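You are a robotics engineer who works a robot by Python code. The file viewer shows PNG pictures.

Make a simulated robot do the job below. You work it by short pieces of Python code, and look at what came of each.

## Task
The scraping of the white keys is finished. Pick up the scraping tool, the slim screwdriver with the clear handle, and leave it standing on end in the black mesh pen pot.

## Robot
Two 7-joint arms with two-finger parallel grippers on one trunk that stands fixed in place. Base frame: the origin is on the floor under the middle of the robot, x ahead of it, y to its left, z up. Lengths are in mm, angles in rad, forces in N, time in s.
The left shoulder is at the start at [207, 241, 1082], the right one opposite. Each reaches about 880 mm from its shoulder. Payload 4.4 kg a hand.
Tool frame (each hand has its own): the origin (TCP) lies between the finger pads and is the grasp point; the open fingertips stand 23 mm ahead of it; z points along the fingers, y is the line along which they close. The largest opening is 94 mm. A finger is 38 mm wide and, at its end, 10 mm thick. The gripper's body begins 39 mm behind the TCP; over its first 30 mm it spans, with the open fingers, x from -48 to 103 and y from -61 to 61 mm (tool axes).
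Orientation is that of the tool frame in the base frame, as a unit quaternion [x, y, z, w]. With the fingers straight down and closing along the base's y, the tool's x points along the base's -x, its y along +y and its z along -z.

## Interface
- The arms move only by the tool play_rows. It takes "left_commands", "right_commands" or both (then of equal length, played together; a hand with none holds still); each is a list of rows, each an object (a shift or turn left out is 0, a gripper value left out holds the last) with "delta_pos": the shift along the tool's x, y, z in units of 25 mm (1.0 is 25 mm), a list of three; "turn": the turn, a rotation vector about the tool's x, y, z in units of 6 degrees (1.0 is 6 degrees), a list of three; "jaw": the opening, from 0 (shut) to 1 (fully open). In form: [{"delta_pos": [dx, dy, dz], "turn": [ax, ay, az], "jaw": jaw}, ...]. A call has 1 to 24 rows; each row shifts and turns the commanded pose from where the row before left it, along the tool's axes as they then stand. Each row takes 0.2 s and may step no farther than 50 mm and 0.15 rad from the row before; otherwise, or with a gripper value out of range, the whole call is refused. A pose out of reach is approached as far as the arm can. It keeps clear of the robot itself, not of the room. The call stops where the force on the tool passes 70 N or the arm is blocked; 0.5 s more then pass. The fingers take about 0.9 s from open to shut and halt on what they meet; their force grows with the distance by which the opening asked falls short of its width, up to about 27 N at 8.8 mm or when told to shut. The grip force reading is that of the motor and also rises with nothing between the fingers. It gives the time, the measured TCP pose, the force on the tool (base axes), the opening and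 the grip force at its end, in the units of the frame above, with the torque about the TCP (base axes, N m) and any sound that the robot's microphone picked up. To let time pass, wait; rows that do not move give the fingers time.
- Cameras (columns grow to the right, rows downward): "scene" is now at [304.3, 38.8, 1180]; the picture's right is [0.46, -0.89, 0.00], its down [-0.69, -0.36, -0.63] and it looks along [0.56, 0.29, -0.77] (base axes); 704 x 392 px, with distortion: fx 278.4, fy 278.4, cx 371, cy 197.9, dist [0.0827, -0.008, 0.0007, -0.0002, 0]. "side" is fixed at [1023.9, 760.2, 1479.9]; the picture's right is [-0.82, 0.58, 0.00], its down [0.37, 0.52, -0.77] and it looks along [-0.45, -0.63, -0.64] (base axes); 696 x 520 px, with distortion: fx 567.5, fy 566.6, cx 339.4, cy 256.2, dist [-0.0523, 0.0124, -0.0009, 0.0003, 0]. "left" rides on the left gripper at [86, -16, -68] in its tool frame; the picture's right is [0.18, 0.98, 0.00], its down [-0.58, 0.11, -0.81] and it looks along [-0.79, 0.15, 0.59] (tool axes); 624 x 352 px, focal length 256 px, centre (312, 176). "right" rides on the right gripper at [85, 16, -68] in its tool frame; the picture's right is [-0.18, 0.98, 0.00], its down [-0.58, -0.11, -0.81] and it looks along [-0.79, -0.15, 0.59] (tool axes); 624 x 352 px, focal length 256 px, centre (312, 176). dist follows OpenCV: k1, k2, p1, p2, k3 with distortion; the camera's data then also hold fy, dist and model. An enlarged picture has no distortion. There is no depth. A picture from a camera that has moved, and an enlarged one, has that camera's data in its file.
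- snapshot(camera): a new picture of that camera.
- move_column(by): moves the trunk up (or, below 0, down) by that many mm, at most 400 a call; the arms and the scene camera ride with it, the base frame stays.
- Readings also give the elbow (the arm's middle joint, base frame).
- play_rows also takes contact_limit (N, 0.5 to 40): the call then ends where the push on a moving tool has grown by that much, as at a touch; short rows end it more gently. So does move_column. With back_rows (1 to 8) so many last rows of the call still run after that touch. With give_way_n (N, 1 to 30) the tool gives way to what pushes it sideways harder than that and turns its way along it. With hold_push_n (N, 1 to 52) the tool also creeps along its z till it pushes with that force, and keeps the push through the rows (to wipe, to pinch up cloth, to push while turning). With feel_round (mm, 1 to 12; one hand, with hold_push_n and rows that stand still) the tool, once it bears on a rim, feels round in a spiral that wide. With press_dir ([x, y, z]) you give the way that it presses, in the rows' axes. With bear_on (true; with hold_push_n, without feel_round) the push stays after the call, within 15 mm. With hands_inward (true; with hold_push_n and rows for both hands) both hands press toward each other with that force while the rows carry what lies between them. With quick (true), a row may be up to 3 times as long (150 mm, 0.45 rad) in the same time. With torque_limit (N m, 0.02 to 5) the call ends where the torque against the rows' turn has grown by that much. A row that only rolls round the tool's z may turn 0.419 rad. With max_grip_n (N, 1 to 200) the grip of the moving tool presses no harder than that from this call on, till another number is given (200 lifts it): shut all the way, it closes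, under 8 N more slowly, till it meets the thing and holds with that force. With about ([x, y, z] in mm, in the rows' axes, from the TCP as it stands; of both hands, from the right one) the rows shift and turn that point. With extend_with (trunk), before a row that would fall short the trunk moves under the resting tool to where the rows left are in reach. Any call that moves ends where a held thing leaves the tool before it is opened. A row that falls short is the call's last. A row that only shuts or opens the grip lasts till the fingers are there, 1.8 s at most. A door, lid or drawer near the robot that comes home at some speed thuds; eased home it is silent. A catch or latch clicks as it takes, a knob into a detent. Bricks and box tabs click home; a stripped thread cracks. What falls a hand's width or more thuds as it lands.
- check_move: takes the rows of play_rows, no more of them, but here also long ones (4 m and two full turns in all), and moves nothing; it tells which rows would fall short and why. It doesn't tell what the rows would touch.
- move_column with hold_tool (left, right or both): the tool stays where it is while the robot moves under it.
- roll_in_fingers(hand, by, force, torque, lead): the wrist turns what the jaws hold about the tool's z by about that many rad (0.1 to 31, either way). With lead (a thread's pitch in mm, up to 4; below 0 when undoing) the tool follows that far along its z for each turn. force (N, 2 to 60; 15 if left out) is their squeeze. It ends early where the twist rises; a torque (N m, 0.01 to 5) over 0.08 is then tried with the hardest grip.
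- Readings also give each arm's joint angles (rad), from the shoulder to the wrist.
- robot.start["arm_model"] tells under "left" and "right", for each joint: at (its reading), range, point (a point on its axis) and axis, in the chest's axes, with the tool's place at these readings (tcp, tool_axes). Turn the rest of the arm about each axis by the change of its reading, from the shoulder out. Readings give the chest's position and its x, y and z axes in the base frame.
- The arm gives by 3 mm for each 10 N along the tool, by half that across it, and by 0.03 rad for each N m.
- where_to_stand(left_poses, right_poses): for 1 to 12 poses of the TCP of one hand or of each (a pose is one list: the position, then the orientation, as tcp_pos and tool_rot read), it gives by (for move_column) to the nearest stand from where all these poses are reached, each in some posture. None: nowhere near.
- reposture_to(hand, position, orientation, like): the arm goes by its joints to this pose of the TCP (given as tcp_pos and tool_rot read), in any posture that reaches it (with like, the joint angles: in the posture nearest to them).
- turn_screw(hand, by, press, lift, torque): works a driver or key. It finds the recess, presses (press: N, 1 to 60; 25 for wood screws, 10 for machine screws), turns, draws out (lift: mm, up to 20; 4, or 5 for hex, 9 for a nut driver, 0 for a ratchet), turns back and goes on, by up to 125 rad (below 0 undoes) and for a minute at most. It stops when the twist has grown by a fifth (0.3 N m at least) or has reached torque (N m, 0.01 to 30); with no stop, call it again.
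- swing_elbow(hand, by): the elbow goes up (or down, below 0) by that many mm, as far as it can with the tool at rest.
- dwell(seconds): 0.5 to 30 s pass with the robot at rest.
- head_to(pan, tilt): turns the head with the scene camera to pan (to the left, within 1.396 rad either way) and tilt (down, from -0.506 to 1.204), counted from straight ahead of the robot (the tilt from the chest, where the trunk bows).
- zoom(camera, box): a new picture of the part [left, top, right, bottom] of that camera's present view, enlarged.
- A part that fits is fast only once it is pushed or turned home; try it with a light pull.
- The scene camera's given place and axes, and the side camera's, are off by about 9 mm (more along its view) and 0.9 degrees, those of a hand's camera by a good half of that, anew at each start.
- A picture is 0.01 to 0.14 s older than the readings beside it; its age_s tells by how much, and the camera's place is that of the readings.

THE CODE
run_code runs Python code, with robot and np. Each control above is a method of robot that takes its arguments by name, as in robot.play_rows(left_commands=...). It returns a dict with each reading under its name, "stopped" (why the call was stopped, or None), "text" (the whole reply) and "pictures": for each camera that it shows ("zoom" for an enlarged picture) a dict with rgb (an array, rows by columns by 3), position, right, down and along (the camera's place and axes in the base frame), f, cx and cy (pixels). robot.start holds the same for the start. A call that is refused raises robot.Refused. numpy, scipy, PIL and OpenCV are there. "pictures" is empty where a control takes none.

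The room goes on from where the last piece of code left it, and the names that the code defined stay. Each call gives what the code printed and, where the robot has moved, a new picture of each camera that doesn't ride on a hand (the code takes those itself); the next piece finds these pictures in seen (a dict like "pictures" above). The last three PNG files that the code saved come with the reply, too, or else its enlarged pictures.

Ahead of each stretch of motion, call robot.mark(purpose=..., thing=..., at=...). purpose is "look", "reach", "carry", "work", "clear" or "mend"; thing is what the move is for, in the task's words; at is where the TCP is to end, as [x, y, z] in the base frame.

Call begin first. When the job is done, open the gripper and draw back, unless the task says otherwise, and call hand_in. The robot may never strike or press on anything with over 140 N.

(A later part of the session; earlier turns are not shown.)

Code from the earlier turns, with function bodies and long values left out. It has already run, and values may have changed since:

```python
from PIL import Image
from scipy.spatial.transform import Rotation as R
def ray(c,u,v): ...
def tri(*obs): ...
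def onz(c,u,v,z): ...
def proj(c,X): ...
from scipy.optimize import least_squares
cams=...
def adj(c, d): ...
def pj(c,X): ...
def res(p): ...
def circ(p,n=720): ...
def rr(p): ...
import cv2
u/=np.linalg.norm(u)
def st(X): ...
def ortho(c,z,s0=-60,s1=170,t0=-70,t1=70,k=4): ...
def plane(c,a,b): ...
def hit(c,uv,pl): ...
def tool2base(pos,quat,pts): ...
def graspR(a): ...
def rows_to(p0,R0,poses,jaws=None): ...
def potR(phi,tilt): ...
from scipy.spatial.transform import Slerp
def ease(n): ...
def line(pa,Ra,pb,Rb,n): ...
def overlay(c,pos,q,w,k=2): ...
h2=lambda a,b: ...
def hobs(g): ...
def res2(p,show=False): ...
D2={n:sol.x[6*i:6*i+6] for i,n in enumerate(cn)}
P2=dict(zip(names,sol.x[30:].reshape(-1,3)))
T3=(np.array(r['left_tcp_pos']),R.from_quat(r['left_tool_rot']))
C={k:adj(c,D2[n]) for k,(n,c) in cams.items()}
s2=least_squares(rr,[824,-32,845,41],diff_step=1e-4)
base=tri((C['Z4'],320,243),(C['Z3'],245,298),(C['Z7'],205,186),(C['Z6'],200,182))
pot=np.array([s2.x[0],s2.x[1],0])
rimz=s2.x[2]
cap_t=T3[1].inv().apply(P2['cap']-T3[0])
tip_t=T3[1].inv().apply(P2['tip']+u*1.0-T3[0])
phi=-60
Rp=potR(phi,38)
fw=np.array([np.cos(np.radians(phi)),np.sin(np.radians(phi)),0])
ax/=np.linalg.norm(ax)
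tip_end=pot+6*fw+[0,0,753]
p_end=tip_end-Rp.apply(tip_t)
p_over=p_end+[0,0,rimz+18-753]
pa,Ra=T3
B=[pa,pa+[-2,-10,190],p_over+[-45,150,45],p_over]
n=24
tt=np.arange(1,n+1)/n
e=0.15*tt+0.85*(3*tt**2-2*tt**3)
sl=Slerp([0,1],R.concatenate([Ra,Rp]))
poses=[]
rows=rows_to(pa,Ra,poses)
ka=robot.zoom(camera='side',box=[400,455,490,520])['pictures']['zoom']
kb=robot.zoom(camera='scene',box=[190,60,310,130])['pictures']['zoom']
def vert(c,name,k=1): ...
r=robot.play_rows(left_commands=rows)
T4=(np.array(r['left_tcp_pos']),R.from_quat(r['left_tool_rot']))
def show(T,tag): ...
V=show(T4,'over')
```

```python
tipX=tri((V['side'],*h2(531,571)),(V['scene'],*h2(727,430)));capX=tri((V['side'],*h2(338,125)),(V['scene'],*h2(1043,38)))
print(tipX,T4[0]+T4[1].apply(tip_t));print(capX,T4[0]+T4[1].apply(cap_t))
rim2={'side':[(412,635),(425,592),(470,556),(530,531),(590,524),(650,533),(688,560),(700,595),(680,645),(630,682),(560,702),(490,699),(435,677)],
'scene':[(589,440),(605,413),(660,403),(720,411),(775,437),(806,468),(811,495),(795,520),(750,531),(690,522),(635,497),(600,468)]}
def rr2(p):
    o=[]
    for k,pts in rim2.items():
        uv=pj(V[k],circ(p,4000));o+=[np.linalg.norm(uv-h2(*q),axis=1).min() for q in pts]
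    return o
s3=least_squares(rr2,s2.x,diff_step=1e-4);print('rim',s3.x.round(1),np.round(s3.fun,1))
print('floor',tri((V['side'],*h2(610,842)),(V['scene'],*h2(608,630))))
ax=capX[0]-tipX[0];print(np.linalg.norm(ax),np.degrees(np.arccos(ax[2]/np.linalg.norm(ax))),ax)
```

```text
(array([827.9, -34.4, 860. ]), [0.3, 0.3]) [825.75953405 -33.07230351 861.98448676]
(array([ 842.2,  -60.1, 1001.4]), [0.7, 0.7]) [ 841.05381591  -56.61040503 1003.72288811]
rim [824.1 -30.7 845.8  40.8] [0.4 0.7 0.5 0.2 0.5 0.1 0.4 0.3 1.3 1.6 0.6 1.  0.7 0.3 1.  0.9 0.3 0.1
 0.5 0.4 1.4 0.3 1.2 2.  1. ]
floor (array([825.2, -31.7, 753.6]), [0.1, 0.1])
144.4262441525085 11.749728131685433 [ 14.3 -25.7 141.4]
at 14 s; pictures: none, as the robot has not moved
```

```python
pa,Ra=T4
side=np.array([-fw[1],fw[0],0])
pb=pa+1.0*fw-1.0*side+[0,0,-98]
robot.mark(purpose='carry',thing='slim screwdriver with the clear handle, into the black mesh pen pot',at=(pb+[0,0,-8.4]).round(1).tolist())
r=robot.play_rows(left_commands=rows_to(pa,Ra,line(pa,Ra,pb,Ra,9)));print(r['stopped'],r['left_tcp_pos'],r['left_force'],r['left_opening'])
if r['stopped'] is None and np.linalg.norm(r['left_force'])<2.5:
    d=Ra.inv().apply([0,0,-1.3])/25
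    r=robot.play_rows(left_commands=[{'delta_pos':d.tolist()}]*11,contact_limit=2);print(r['text'])
T5=(np.array(r['left_tcp_pos']),R.from_quat(r['left_tool_rot']))
V=show(T5,'in')
```

```text
None [825.4, -31.3, 865.8] [0.5, 0.1, -0.7] 13.6
clock: 18.7
left_tcp_pos: [824.7, -31.9, 854.5]
left_tool_rot: [0.472, 0.819, -0.164, 0.281]
left_force: [-0.3, -0.6, 0.3]
left_ft_torque: [0.0, 0.0, -0.02]
left_opening: 13.6
left_grasp_force: 27.0
left_joint angles: [1.557, 0.578, -0.777, 1.363, 1.122, -1.117, -0.133]
left_elbow: [545.3, 312.5, 931.5]
right_tcp_pos: [641.9, -82.0, 1096.4]
right_tool_rot: [0.0, 1.0, 0.0, 0.0]
right_force: [0.0, -0.4, 0.3]
right_ft_torque: [-0.02, -0.02, -0.02]
right_opening: 94.1
right_grasp_force: 0.0
right_joint angles: [1.955, 0.915, -0.796, 1.855, 1.705, -2.012, 1.407]
right_elbow: [559.6, -382.6, 1109.0]
left joints allow a turn about the tool's z of: [2.967, -3.665]
trunk travel left (down, up): [-99.0, 289.0]
chest position: [167.9, 0.7, 1091.8]
chest axes: [[0.8513, 0.0, -0.5247], [0.0, 1.0, 0.0], [0.5247, 0.0, 0.8513]]
head pan, tilt: [0.478, 0.885]
stopped in row 10 (left hand): the force on the tool changed by as much as was asked; the commanded pose now lies on the row's line, as far along as the tool got
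at 19 s; pictures: scene, side, in_left.png, in_side.png, in_scene.png
```

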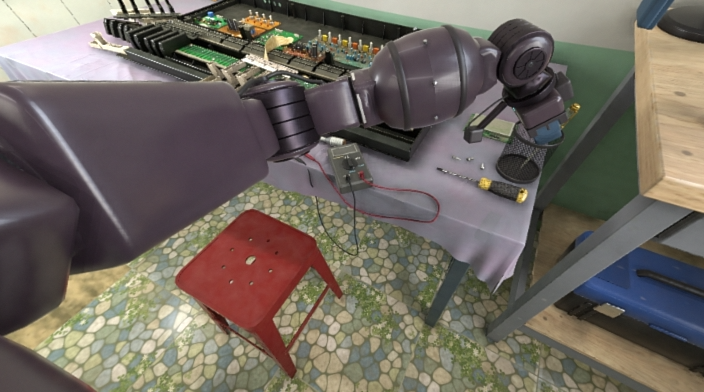

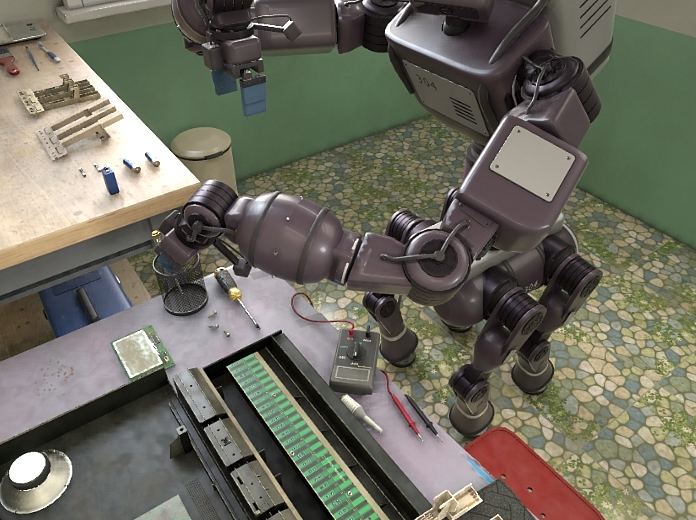

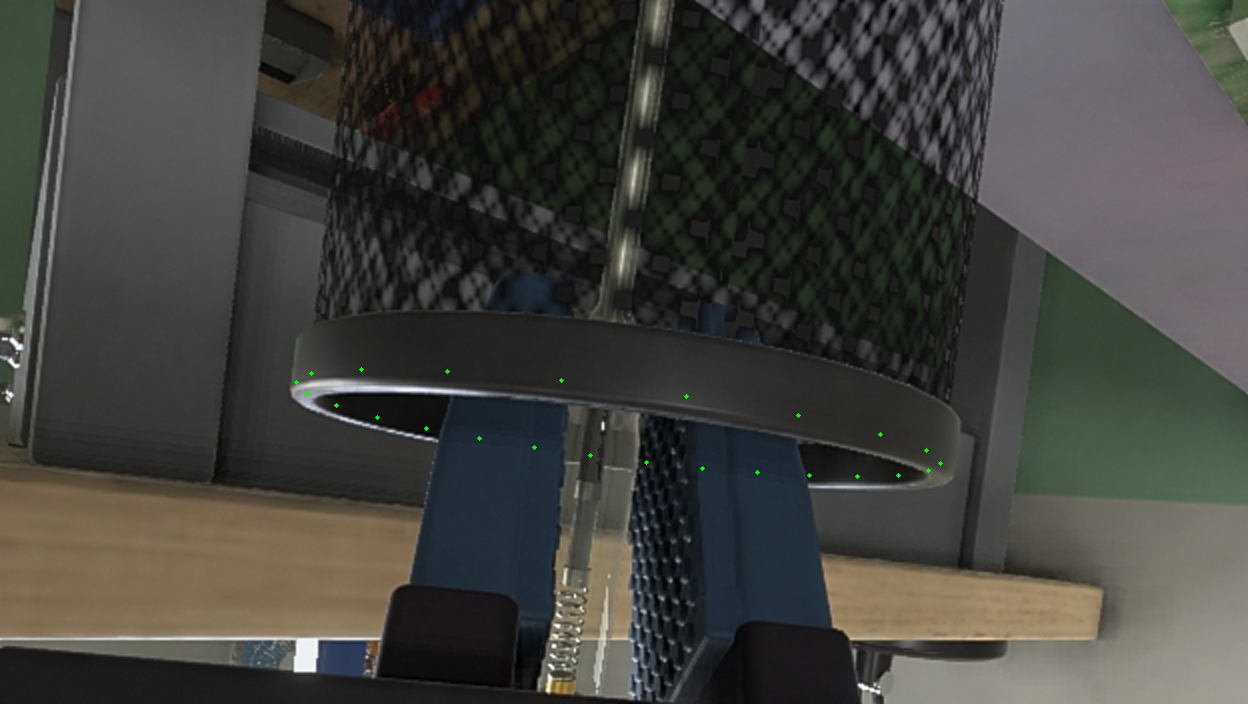

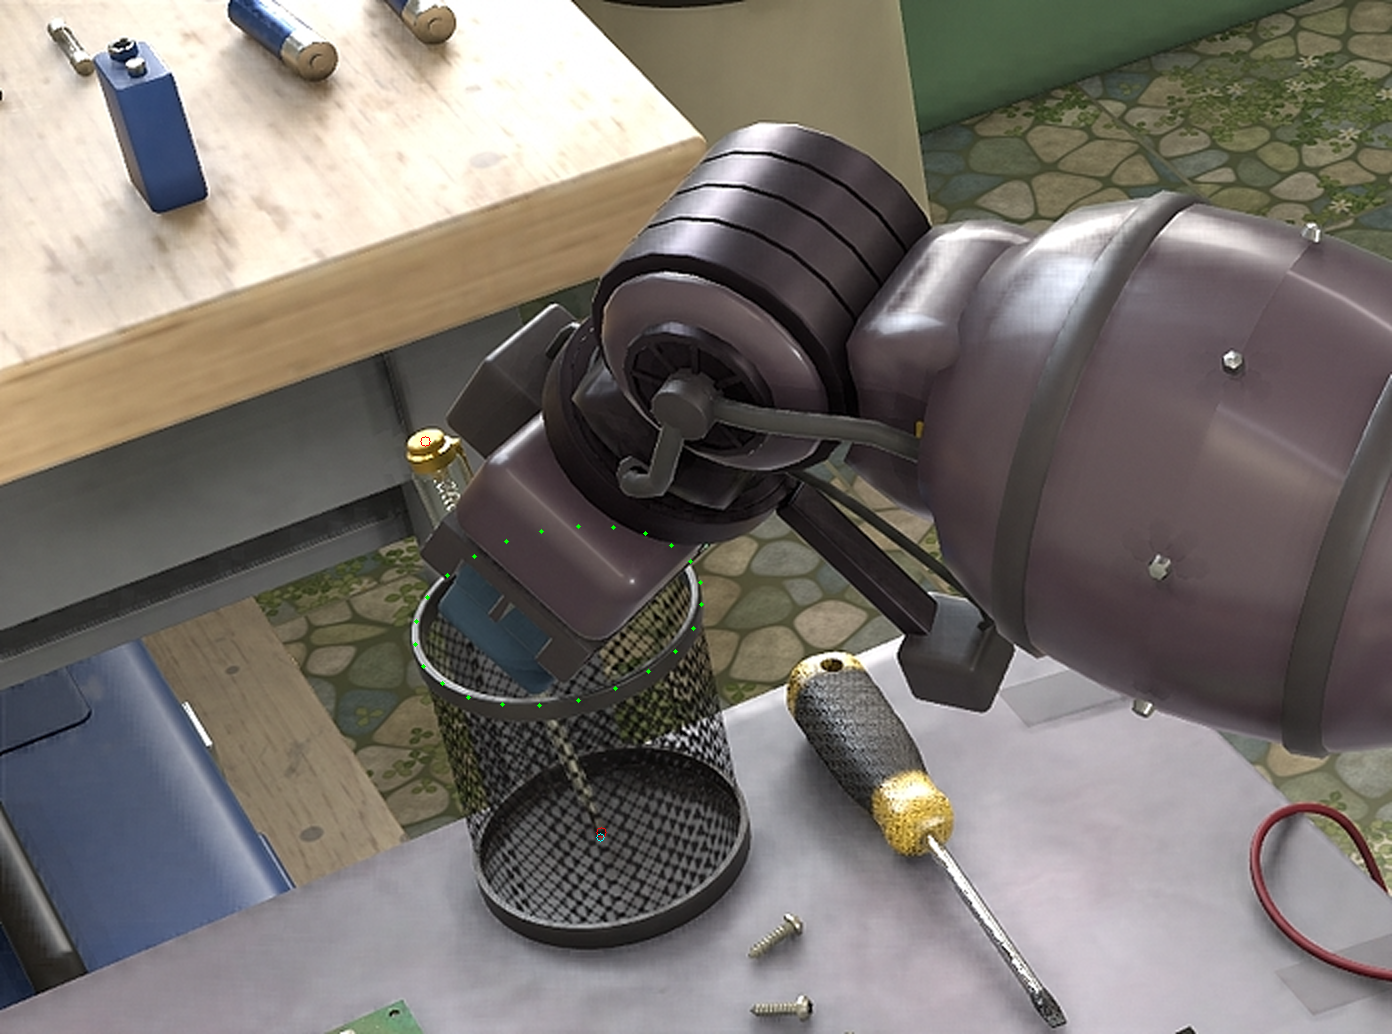

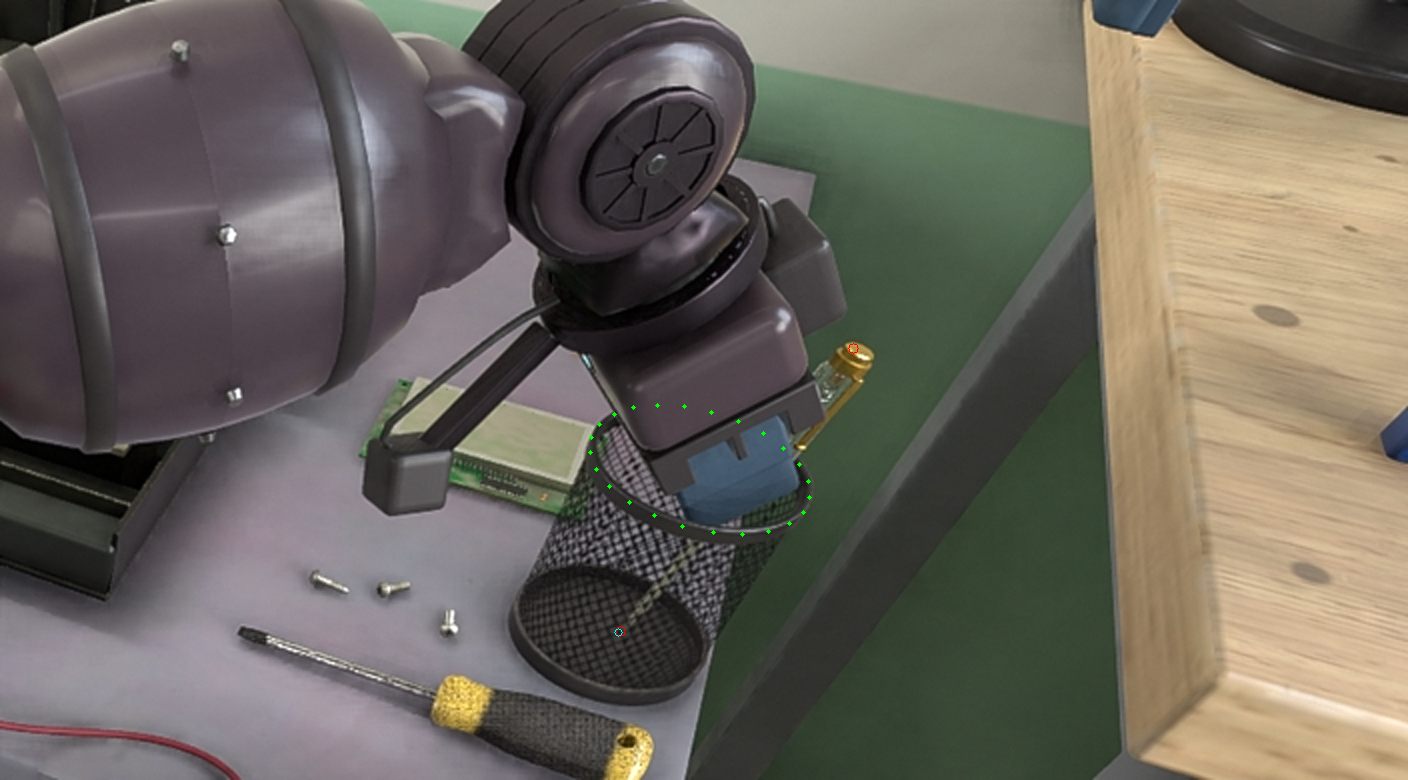

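```python
p_back=T5[0]+T5[1].apply([0,0,-110])+[0,0,25]
robot.mark(purpose='clear',thing='slim screwdriver in the black mesh pen pot',at=p_back.round(1).tolist())
r=robot.play_rows(left_commands=[{'jaw':23/94},{'jaw':23/94}]);print(r['text'])
T6=(np.array(r['left_tcp_pos']),R.from_quat(r['left_tool_rot']))
V=show(T6,'rel')
```

```text
clock: 19.7
left_tcp_pos: [824.8, -31.9, 854.0]
left_tool_rot: [0.472, 0.819, -0.164, 0.282]
left_force: [0.0, 1.4, -0.5]
left_mean force: [-0.15, -0.33, 0.15]
left_ft_torque: [-0.05, -0.01, 0.01]
left_opening: 22.6
left_grasp_force: 0.1
left_joint angles: [1.557, 0.578, -0.777, 1.363, 1.122, -1.117, -0.134]
left_elbow: [545.3, 312.5, 931.5]
right_tcp_pos: [642.0, -82.0, 1096.1]
right_tool_rot: [0.0, 1.0, 0.0, 0.0]
right_force: [0.3, 0.5, 0.8]
right_mean force: [-0.05, 0.04, -0.01]
right_ft_torque: [0.02, 0.0, 0.02]
right_opening: 94.1
right_grasp_force: 0.0
right_joint angles: [1.955, 0.915, -0.796, 1.855, 1.705, -2.012, 1.407]
right_elbow: [559.6, -382.6, 1109.0]
left joints allow a turn about the tool's z of: [2.967, -3.665]
trunk travel left (down, up): [-99.0, 289.0]
chest position: [167.9, 0.7, 1091.8]
chest axes: [[0.8512, 0.0, -0.5249], [0.0, 1.0, 0.0], [0.5249, 0.0, 0.8512]]
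head pan, tilt: [0.478, 0.885]
at 20 s; pictures: scene, side, rel_left.png, rel_side.png, rel_scene.png
```

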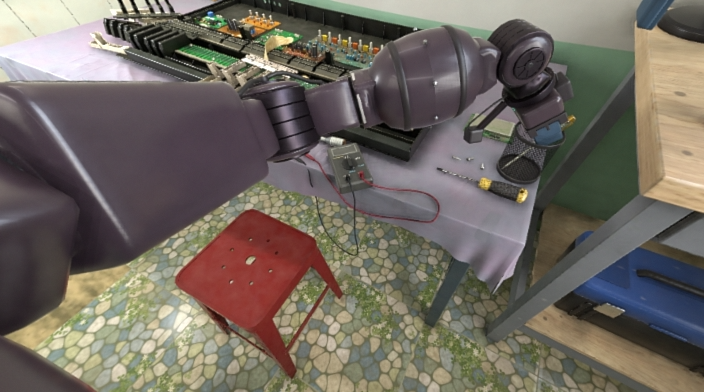

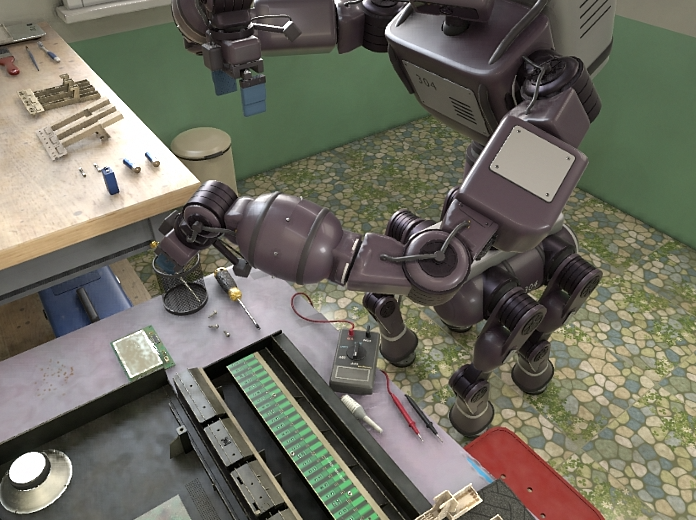

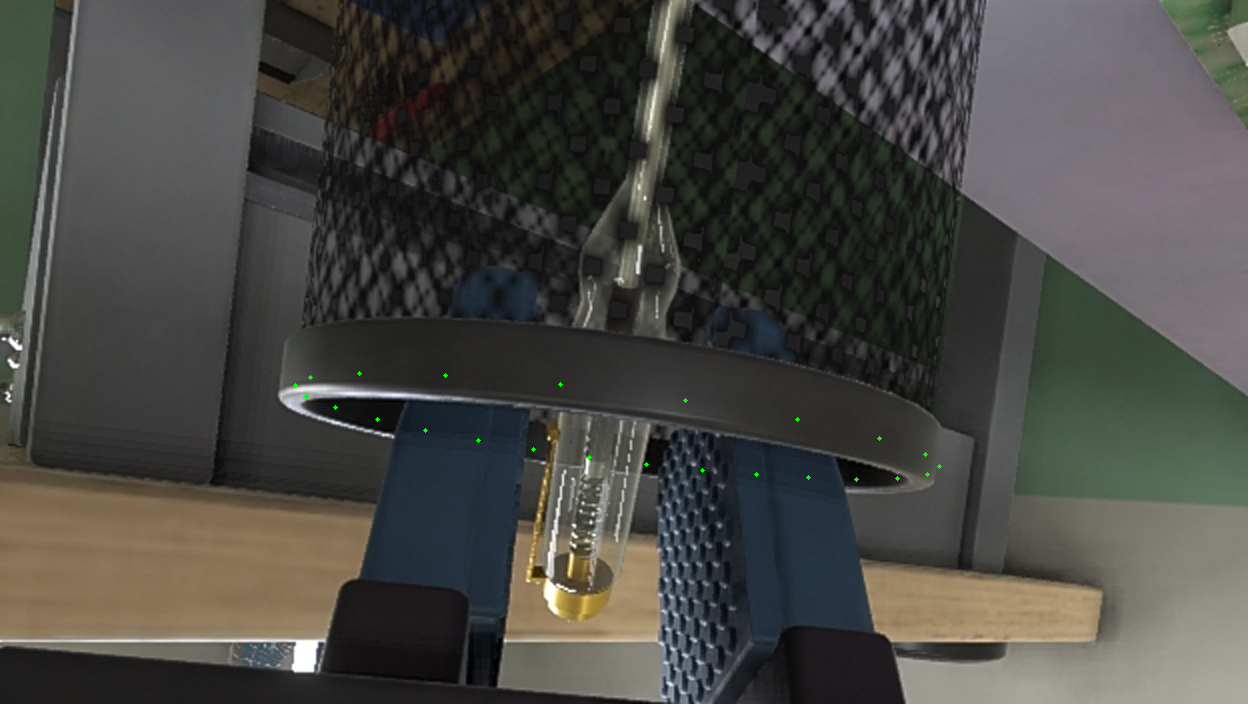

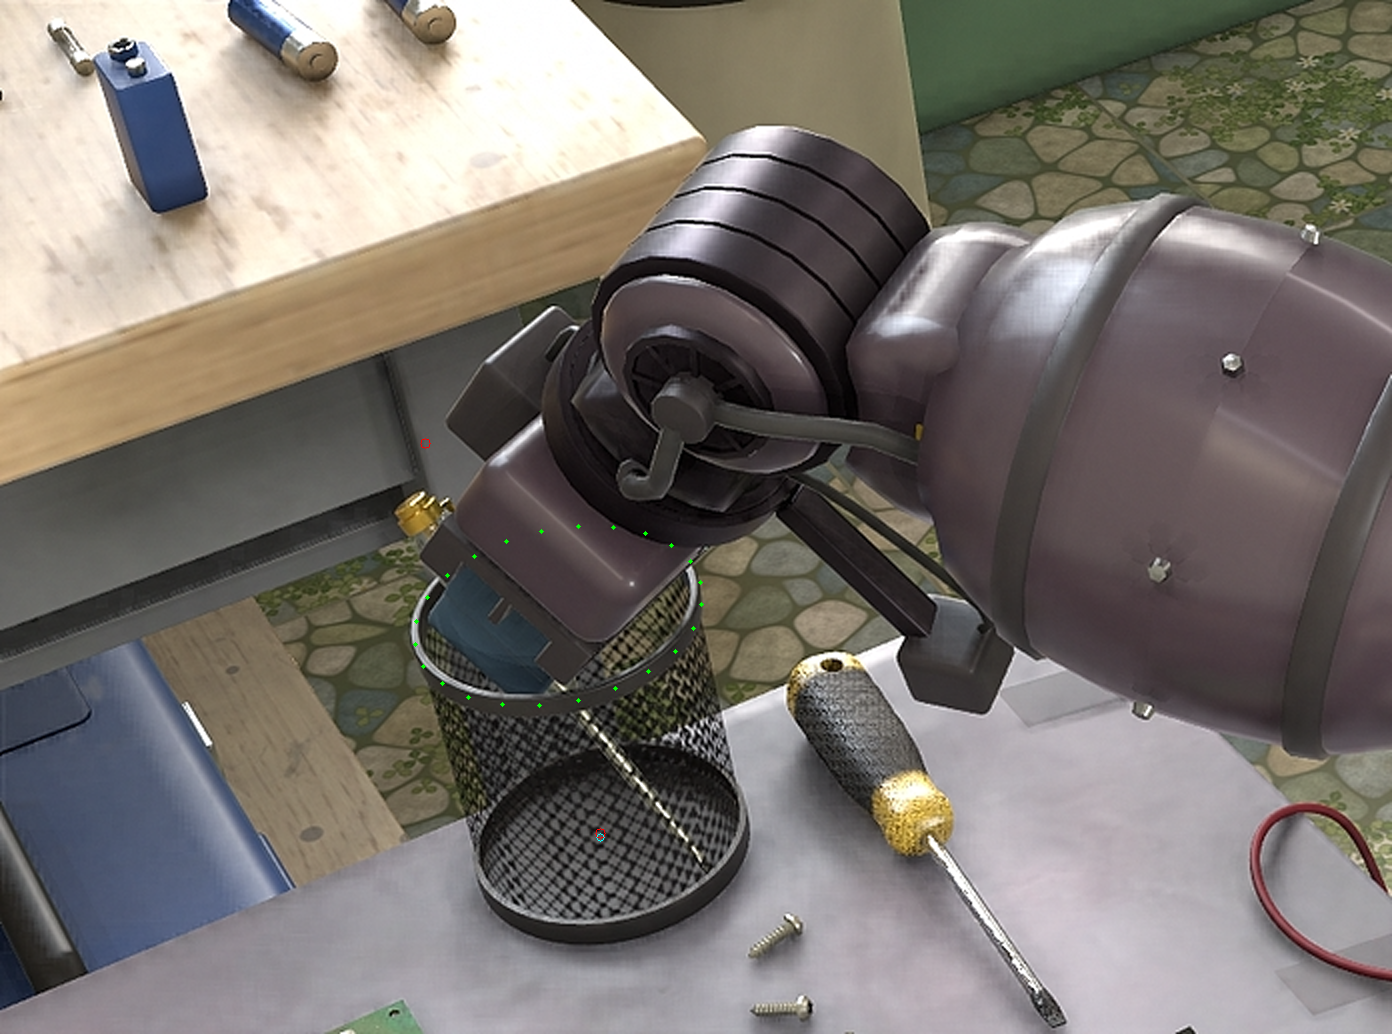

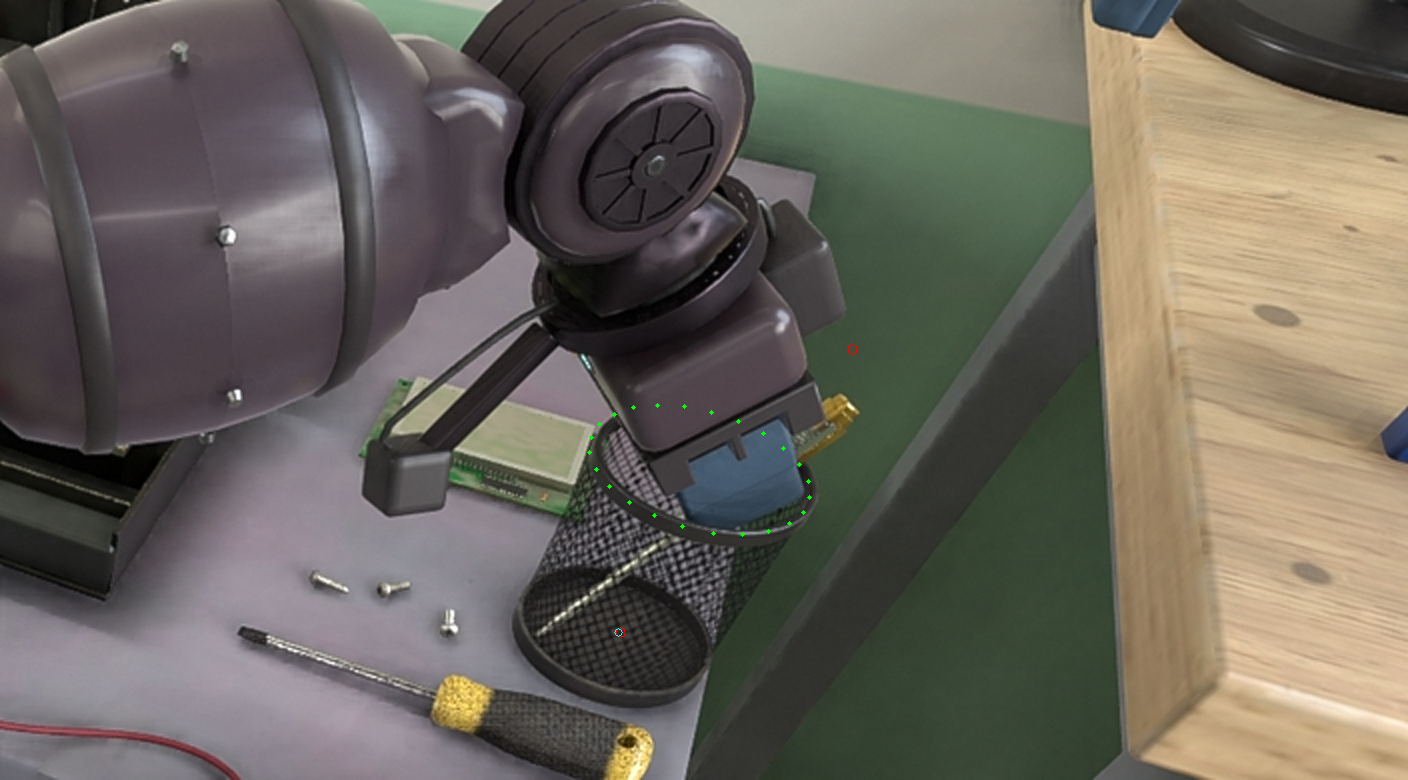

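```python
pa,Ra=T6
n=10;e=ease(n)
poses=[(pa+Ra.apply([0,0,-110*s])+np.array([0,0,25*s*s]),Ra) for s in e]
jaws=[23/94 if s<0.42 else min(1,23/94+(s-0.42)/0.5) for s in e]
r=robot.play_rows(left_commands=rows_to(pa,Ra,poses,jaws));print(r['text'])
T7=(np.array(r['left_tcp_pos']),R.from_quat(r['left_tool_rot']))
e1=robot.zoom(camera='side',box=[120,215,280,335])['pictures']['zoom']
e2=robot.zoom(camera='scene',box=[450,95,610,205])['pictures']['zoom']
e3=robot.zoom(camera='side',box=[330,380,490,500])['pictures']['zoom']
```

```text
clock: 22.1
left_tcp_pos: [788.1, 27.1, 968.1]
left_tool_rot: [0.471, 0.82, -0.163, 0.283]
left_force: [0.0, 0.0, -0.9]
left_ft_torque: [0.0, 0.0, 0.0]
left_opening: 93.7
left_grasp_force: 0.1
left_joint angles: [1.588, 0.764, -0.66, 1.632, 1.232, -1.309, -0.024]
left_elbow: [543.1, 372.9, 967.9]
right_tcp_pos: [641.9, -82.1, 1096.2]
right_tool_rot: [0.0, 1.0, 0.0, 0.0]
right_force: [0.0, -0.3, -0.6]
right_ft_torque: [0.0, -0.02, -0.04]
right_opening: 94.1
right_grasp_force: 0.1
right_joint angles: [1.955, 0.915, -0.796, 1.855, 1.705, -2.012, 1.407]
right_elbow: [559.6, -382.6, 1109.0]
left joints allow a turn about the tool's z of: [2.967, -3.665]
trunk travel left (down, up): [-99.0, 289.0]
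chest position: [167.8, 0.6, 1091.8]
chest axes: [[0.8513, 0.0, -0.5248], [0.0, 1.0, 0.0001], [0.5248, -0.0001, 0.8513]]
head pan, tilt: [0.478, 0.885]
at 22 s; pictures: scene, side, 055_zoom.png, 056_zoom.png, 057_zoom.png
```

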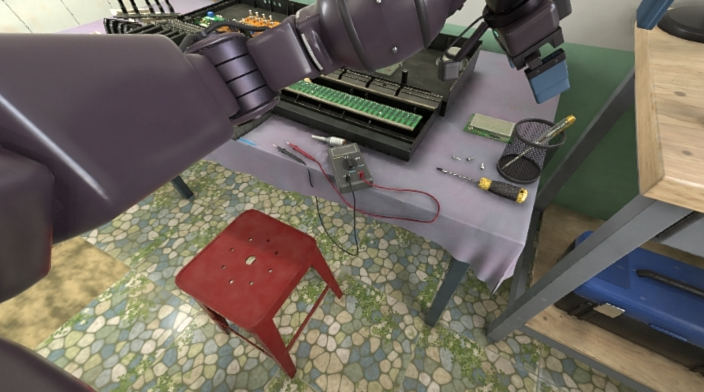

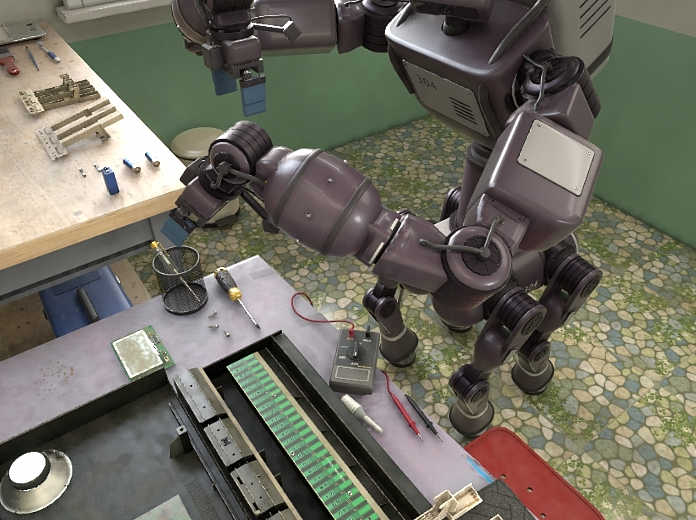

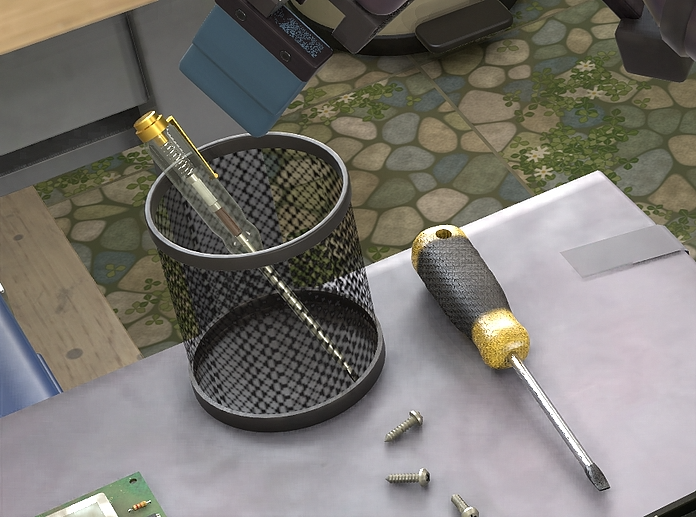

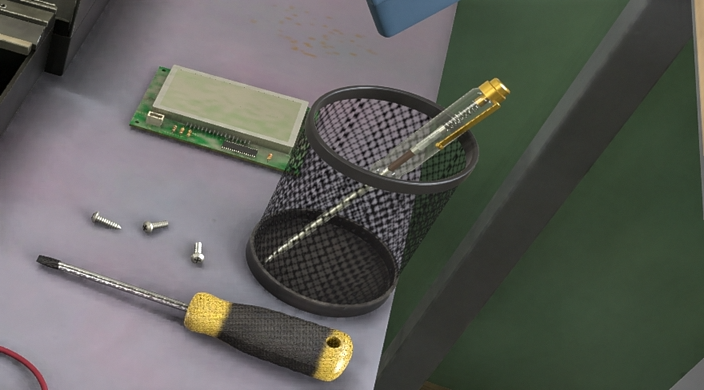

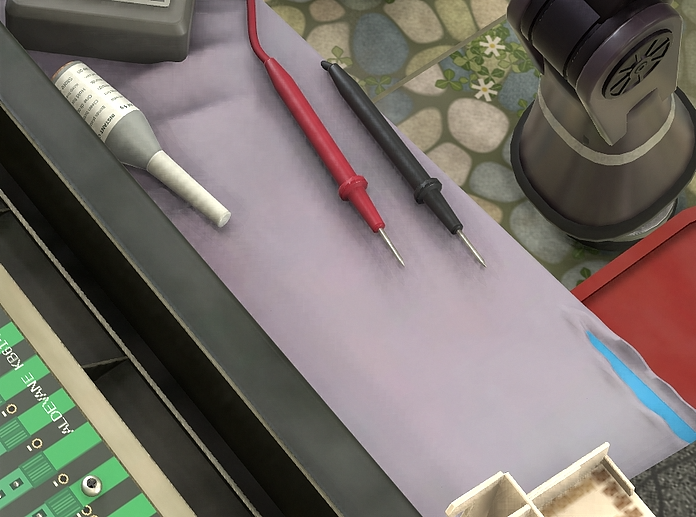

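```python
import time
E1=adj(e1,D2['side']);E2=adj(e2,D2['scene'])
t_=tri((E1,354,378),(E2,266,261));c_=tri((E1,145,118),(E2,503,86));ax=c_[0]-t_[0]
print(t_,c_,np.linalg.norm(ax),np.degrees(np.arccos(ax[2]/np.linalg.norm(ax))))
print('rim centre',tri((E1,247,196),(E2,393,135)))
time.sleep(2.5)
f1=robot.zoom(camera='side',box=[120,215,280,335]);print(f1['text'])
```

```text
(array([806.2,  -4.4, 753.9]), [0.8, 0.8]) (array([847.4, -71. , 870.9]), [0.5, 0.5]) 140.7906246878676 33.79621224507362
rim centre (array([824.2, -34.1, 843.4]), [0.5, 0.5])
4.27 times; it has an f, cx and cy of its own
at 22 s; pictures: 059_zoom.png
```

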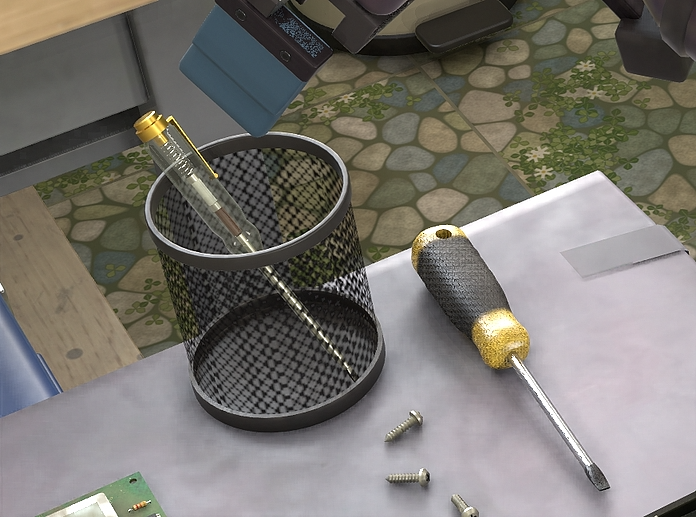

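Request:
hand_in()

```text
Handed in.
```

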